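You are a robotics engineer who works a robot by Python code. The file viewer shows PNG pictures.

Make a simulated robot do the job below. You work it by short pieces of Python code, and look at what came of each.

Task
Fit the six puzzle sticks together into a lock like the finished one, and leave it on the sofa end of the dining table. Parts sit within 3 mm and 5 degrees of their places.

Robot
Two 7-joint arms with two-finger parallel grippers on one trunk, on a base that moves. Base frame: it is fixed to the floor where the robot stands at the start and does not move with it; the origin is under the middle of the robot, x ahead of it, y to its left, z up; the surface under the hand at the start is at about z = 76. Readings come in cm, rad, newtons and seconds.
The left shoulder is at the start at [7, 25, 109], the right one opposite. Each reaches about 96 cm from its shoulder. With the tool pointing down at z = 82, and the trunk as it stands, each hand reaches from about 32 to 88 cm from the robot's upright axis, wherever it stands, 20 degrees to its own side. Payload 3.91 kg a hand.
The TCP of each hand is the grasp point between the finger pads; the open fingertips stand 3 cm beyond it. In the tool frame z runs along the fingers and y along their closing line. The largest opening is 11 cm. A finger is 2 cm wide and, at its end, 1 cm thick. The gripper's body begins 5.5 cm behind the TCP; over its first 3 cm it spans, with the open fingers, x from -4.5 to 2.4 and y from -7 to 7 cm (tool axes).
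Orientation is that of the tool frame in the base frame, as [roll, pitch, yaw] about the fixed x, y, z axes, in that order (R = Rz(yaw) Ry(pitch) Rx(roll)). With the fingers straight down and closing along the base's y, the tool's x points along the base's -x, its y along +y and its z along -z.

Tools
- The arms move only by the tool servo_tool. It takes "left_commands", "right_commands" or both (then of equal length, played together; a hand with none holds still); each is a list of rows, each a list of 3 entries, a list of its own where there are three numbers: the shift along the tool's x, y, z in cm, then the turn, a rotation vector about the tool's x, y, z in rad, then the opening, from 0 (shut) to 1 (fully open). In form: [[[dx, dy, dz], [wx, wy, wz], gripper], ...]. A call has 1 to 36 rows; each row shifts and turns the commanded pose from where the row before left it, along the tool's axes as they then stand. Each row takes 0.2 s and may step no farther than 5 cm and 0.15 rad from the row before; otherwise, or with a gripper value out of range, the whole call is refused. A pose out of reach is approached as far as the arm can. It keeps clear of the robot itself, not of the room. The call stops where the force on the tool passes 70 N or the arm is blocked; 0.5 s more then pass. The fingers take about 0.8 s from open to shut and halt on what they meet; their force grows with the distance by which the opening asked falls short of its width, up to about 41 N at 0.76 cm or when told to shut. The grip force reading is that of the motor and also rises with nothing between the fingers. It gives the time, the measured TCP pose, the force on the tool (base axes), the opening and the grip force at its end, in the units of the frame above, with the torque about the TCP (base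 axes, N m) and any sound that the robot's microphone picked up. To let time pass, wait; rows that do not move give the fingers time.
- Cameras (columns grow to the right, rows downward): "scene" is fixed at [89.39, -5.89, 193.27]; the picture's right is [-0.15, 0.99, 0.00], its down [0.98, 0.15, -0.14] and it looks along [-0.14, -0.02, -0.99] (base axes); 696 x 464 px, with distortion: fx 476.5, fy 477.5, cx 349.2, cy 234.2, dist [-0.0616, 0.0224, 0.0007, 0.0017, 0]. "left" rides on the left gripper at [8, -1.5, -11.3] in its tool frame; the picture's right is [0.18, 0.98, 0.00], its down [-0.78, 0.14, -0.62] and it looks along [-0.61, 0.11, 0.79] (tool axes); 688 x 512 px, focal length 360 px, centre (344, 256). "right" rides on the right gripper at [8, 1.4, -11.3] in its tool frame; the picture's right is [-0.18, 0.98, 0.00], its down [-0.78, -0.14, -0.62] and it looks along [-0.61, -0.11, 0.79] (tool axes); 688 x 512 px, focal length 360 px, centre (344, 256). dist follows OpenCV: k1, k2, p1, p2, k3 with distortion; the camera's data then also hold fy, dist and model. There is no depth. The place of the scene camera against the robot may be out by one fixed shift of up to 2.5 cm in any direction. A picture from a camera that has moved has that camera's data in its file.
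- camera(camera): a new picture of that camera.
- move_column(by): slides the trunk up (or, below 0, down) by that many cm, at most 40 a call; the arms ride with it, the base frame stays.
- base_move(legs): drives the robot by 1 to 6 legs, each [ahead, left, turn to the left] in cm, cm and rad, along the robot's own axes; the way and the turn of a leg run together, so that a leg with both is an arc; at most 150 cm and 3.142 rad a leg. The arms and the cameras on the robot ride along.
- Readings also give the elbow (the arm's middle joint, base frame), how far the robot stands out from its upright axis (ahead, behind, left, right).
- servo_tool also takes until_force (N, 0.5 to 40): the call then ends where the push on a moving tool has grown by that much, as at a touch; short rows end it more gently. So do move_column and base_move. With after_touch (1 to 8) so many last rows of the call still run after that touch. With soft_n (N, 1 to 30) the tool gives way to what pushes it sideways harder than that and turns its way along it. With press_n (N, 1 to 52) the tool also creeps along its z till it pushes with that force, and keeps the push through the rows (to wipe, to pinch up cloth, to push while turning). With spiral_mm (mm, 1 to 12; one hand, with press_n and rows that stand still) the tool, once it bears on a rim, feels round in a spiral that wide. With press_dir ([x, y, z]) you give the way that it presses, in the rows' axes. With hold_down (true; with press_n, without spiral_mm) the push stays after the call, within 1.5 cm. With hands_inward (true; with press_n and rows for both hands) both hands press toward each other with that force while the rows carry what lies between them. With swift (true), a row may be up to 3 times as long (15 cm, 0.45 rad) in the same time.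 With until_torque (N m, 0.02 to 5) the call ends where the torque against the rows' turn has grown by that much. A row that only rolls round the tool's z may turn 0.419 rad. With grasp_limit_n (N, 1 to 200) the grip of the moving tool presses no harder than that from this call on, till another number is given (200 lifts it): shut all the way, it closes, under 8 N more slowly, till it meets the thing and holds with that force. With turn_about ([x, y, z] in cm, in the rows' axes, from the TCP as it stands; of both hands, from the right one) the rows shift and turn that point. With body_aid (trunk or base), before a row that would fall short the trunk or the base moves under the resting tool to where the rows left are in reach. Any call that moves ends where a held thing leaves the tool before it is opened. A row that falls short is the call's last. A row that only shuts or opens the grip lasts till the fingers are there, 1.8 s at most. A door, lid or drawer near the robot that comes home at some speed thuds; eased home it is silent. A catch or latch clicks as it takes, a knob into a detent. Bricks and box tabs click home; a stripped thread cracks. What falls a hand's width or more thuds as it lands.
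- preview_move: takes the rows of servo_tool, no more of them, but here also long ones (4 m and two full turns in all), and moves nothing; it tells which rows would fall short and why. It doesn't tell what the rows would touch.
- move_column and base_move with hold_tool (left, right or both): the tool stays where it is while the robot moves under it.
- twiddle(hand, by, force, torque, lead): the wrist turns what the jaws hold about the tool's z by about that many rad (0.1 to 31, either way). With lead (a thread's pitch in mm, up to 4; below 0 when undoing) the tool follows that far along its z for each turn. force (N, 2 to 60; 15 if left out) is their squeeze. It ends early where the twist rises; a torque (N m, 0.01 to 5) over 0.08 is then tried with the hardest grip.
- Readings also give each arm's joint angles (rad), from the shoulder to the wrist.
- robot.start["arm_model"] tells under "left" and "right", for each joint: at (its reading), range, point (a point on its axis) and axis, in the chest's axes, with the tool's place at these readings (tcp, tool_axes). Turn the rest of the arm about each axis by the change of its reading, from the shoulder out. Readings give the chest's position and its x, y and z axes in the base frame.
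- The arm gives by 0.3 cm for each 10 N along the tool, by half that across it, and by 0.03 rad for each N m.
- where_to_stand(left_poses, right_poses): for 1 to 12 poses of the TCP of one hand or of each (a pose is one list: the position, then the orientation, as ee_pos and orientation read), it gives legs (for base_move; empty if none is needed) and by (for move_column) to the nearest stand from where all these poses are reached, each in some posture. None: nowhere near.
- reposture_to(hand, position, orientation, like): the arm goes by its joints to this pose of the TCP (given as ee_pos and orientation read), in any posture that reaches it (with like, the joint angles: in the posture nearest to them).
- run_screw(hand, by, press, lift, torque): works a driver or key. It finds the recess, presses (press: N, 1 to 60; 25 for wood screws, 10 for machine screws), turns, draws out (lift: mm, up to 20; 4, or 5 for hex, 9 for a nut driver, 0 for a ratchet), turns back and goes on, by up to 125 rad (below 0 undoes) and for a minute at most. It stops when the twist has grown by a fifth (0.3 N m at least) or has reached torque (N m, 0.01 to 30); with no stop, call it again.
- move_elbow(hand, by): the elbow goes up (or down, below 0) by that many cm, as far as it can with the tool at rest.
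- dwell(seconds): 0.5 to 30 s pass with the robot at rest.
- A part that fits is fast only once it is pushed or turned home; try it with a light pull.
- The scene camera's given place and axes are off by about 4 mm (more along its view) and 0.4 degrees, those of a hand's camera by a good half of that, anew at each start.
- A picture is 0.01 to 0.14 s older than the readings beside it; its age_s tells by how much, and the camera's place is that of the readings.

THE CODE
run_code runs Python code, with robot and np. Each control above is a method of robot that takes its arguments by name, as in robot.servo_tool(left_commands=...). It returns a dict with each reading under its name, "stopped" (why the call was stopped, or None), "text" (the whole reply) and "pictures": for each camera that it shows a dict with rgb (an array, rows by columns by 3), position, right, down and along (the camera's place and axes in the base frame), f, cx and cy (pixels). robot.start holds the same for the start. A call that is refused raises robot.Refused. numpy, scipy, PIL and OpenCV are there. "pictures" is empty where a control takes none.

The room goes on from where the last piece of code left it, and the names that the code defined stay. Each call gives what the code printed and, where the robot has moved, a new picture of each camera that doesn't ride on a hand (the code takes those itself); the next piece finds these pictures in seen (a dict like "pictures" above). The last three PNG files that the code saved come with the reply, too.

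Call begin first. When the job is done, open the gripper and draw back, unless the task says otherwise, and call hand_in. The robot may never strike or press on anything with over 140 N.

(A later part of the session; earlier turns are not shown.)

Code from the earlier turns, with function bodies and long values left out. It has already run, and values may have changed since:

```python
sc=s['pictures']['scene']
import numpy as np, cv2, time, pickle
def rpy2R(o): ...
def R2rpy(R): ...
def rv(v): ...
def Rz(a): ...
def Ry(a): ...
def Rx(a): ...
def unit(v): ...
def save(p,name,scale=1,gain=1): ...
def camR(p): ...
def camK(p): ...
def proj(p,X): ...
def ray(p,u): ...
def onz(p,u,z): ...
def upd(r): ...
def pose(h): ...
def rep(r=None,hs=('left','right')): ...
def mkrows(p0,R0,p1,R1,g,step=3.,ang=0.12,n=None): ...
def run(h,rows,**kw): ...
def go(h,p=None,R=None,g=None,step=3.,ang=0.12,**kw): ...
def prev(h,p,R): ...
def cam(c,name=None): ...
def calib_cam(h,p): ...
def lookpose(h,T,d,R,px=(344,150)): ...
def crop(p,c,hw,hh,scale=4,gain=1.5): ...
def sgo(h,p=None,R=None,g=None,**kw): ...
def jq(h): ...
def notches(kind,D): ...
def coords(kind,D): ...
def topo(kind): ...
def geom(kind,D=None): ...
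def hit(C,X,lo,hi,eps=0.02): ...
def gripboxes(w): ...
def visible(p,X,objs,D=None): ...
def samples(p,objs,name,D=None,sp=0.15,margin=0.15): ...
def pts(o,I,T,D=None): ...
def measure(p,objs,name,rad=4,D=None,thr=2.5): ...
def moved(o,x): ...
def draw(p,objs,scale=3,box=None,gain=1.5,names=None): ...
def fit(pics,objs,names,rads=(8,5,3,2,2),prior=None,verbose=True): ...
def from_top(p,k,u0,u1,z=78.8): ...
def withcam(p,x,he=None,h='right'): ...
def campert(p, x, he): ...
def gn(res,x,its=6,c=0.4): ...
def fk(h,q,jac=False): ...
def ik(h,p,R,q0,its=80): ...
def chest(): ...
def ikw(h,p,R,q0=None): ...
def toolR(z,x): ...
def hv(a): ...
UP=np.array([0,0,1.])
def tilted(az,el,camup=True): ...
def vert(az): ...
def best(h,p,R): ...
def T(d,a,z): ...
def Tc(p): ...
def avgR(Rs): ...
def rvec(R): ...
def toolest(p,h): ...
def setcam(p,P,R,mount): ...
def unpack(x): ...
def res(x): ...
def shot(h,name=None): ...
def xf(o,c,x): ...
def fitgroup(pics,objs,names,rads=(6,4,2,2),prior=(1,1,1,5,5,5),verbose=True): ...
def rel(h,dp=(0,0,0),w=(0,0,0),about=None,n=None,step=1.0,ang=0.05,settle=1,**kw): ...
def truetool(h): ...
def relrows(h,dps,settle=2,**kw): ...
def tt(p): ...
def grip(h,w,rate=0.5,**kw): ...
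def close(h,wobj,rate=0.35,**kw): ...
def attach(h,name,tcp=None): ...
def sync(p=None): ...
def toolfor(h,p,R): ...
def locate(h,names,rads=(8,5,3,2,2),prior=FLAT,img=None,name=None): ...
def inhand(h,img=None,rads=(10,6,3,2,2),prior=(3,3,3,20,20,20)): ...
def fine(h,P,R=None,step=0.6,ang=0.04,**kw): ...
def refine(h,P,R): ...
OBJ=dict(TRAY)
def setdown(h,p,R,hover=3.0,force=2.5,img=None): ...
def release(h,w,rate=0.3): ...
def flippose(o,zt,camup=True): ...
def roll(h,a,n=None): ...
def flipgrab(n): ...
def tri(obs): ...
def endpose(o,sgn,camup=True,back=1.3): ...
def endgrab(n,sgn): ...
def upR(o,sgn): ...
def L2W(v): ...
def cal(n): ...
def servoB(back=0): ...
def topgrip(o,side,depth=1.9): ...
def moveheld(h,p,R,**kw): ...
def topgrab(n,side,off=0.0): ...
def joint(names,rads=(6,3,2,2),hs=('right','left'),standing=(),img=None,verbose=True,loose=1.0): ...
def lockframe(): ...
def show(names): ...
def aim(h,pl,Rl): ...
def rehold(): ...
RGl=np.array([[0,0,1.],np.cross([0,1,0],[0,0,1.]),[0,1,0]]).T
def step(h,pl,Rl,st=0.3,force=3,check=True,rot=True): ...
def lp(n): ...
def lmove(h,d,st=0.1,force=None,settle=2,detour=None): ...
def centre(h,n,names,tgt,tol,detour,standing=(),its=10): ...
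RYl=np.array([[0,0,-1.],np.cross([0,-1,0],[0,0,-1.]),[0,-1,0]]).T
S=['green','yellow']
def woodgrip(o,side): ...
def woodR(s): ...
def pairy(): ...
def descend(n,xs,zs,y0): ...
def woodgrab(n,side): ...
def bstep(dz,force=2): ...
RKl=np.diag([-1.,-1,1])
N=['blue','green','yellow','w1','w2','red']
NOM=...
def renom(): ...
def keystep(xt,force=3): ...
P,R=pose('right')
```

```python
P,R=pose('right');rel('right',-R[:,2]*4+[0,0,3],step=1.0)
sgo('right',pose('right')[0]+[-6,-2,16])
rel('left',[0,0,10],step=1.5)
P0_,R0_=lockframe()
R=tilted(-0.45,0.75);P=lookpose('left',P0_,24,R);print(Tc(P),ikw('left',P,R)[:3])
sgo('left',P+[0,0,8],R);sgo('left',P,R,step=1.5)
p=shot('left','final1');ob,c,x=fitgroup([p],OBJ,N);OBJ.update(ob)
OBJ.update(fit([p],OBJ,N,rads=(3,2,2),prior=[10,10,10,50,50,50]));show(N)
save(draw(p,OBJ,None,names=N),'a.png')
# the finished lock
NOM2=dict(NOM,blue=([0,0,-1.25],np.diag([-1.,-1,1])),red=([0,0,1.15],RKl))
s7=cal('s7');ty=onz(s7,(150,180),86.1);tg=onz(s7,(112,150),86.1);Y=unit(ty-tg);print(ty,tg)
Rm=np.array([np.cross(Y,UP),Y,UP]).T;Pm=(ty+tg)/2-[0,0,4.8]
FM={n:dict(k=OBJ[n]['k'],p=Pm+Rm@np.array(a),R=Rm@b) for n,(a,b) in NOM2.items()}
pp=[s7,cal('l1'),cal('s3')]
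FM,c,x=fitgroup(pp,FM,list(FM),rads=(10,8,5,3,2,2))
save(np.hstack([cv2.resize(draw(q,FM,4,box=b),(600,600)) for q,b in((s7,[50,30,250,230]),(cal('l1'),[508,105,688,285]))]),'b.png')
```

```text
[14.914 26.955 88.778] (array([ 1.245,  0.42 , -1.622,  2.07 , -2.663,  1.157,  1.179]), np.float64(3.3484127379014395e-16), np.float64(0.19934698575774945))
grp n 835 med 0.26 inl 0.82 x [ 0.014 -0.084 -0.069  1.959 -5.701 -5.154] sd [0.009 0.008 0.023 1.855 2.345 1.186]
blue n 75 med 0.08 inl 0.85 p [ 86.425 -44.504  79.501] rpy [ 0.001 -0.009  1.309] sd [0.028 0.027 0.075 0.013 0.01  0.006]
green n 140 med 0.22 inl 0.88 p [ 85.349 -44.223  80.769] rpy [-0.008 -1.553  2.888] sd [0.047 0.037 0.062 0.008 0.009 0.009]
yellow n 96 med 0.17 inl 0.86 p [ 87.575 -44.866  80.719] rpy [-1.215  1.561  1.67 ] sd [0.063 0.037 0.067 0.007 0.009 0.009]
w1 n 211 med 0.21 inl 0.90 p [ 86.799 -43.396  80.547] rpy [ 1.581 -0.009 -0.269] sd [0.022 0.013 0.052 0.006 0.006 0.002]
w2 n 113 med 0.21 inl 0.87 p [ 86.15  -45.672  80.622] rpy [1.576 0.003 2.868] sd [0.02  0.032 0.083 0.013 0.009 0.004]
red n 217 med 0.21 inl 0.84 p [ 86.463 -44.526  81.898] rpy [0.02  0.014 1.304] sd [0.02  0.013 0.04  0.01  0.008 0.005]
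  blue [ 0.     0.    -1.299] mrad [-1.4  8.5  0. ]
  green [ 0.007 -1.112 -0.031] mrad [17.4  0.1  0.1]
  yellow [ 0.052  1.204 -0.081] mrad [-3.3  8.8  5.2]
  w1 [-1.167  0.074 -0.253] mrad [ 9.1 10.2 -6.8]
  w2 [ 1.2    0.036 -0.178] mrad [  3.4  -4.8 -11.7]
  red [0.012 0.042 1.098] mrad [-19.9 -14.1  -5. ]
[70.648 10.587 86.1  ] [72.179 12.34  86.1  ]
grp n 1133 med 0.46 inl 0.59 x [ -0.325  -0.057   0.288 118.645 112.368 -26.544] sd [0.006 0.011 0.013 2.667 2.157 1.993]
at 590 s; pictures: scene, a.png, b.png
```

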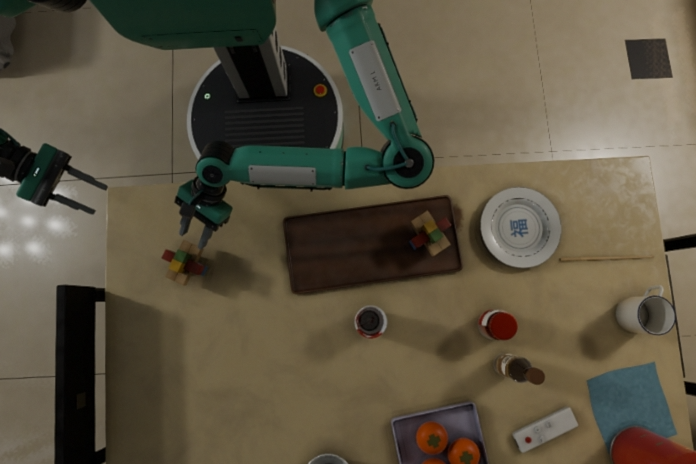

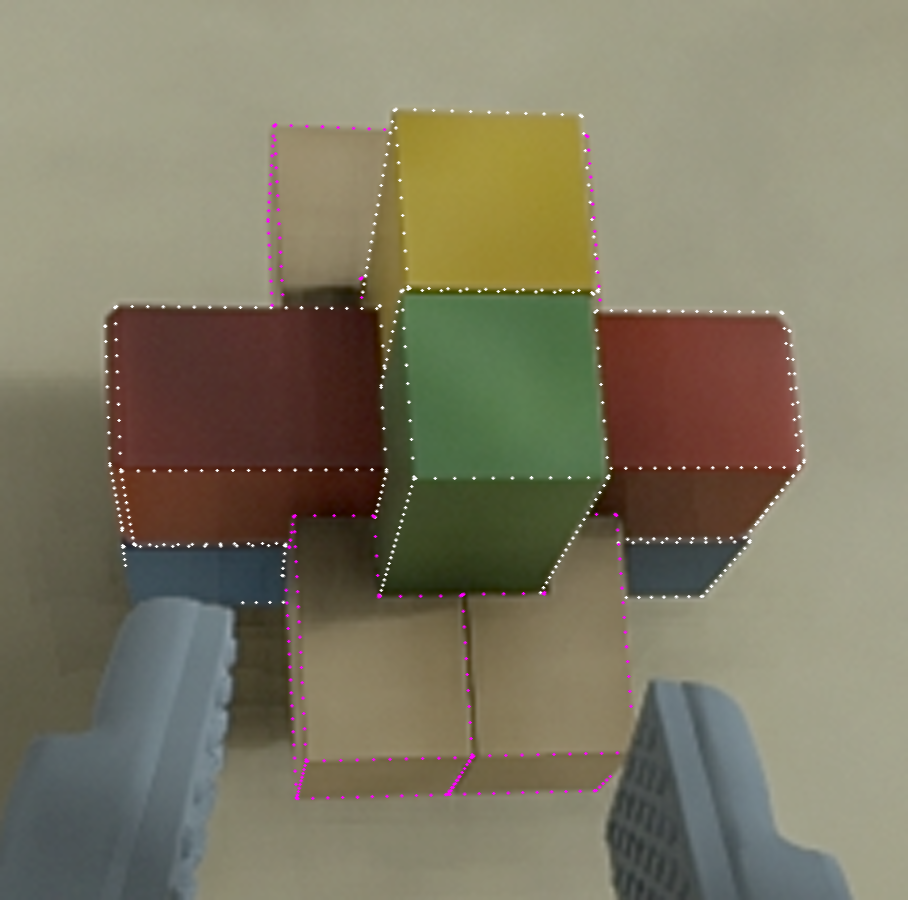

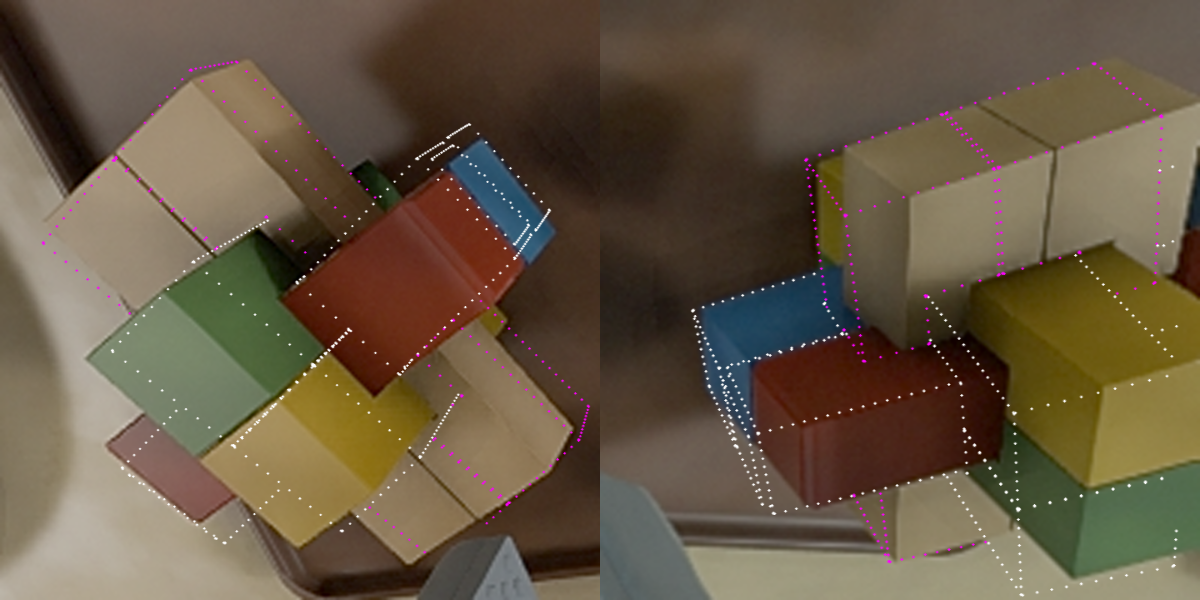

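```python
P,R=pose('left');rel('left',-R[:,2]*4+[0,0,6],step=1.2)
sgo('left',T(8,48,106),vert(-0.8))
grip('left',11,2);grip('right',11,2)
tg=onz(s7,(110.2,155.4),86.115);ty=onz(s7,(146,187.8),86.115);print(ty,tg,np.linalg.norm(ty-tg))
Y=unit(ty-tg);Rm=np.array([np.cross(Y,UP),Y,UP]).T;Pm=(ty+tg)/2-[0,0,4.8]
FM={n:dict(k=OBJ[n]['k'],p=Pm+Rm@np.array(a),R=Rm@b) for n,(a,b) in NOM2.items()}
FM,c,x=fitgroup([s7],FM,list(FM),rads=(10,8,5,3,2,2),prior=(1,1,100,1000,1000,1))
FM,c,x=fitgroup(pp,FM,list(FM),rads=(5,3,2,2),prior=(1,1,30,300,300,1))
save(np.hstack([cv2.resize(draw(q,FM,4,box=b),(600,600)) for q,b in((s7,[50,30,250,230]),(cal('l1'),[508,105,688,285]))]),'b.png')
upd(robot.dwell(seconds=3));rep();print('lock in table coords',Tc(OBJ['blue']['p']))
s_=cam('scene');save(np.vstack([crop(sc,(330,255),200,75,3,1.4),crop(s_,(330,255),200,75,3,1.4)]),'a.png')
```

```text
[70.099 10.896 86.115] [71.846 12.502 86.115] 2.373505776121706
grp n 810 med 0.40 inl 0.68 x [ -0.091   0.05    0.005   0.785  -0.01  -12.91 ] sd [0.006 0.007 0.009 0.899 0.899 1.393]
grp n 2105 med 0.33 inl 0.76 x [ 0.043 -0.011  0.087  1.597  1.924 -2.542] sd [0.003 0.005 0.007 1.303 1.113 0.937]
left p [68.22, -21.97, 105.96] o [-3.134, -0.002, -0.796] F [0.1, -0.2, 0.6] M [0.0, 0.02, -0.03] w 11.02 gf 0.1
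right p [76.9, -59.22, 102.4] o [3.141, -1.129, 1.314] F [-0.1, 0.8, -0.1] M [0.02, 0.02, 0.03] w 11.01 gf 0.1
lock in table coords [20.92  21.986 79.501]
at 602 s; pictures: scene, b.png, a.png
```

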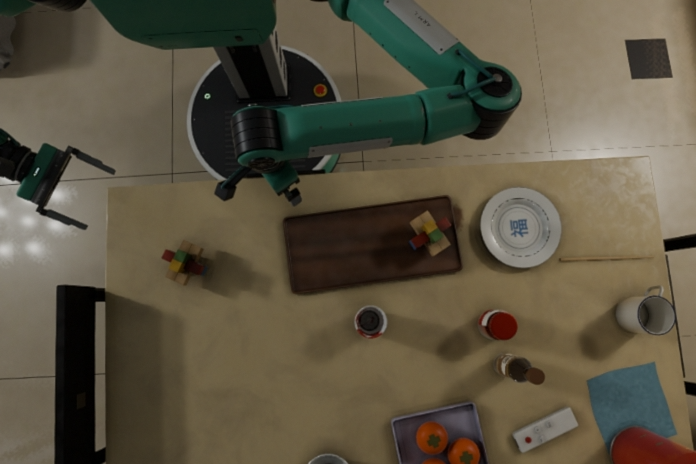

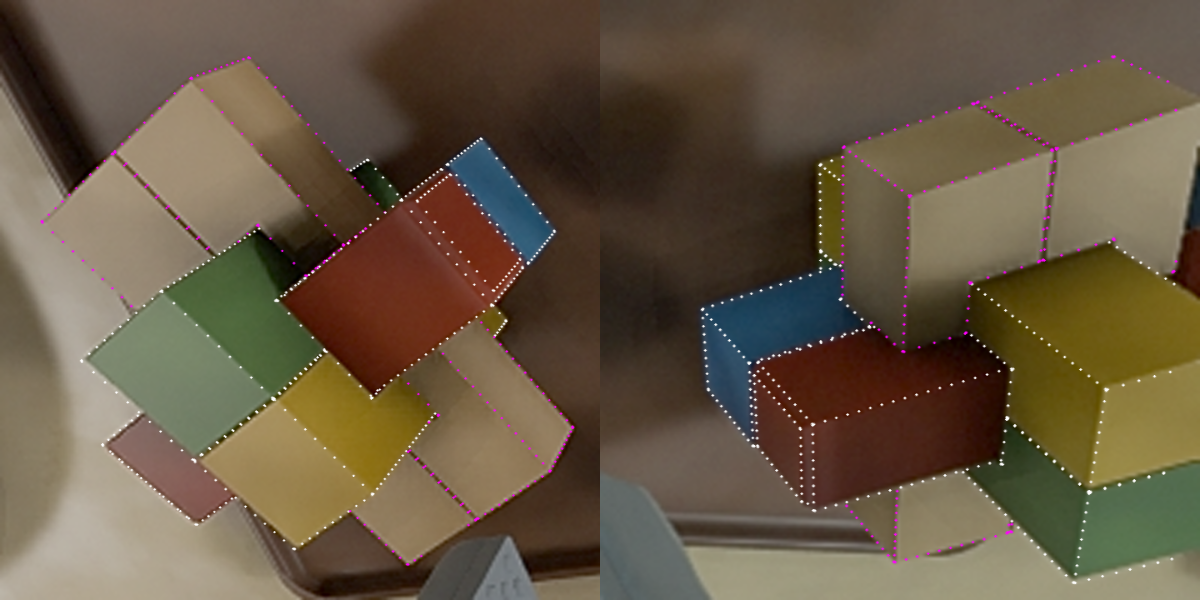

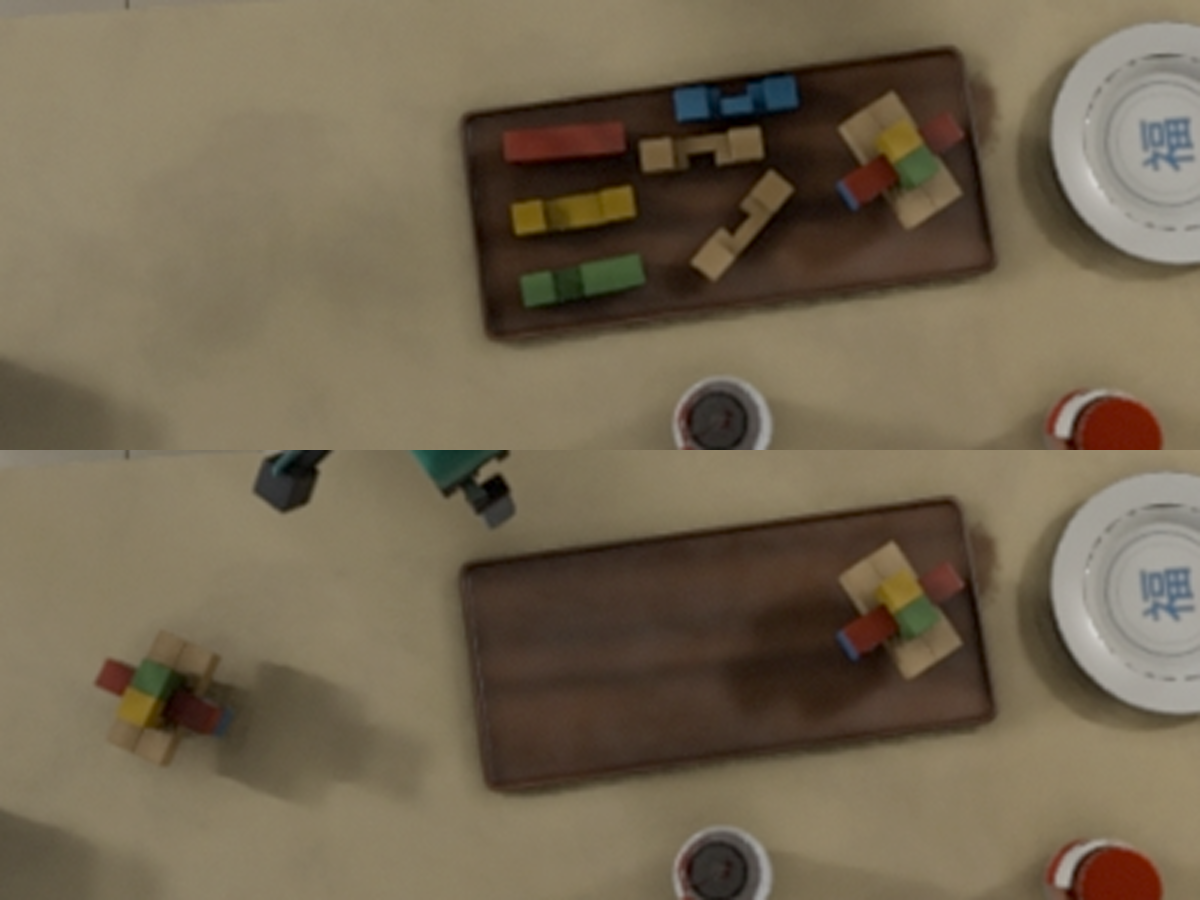

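Request:
hand_in()

```text
Handed in.
```

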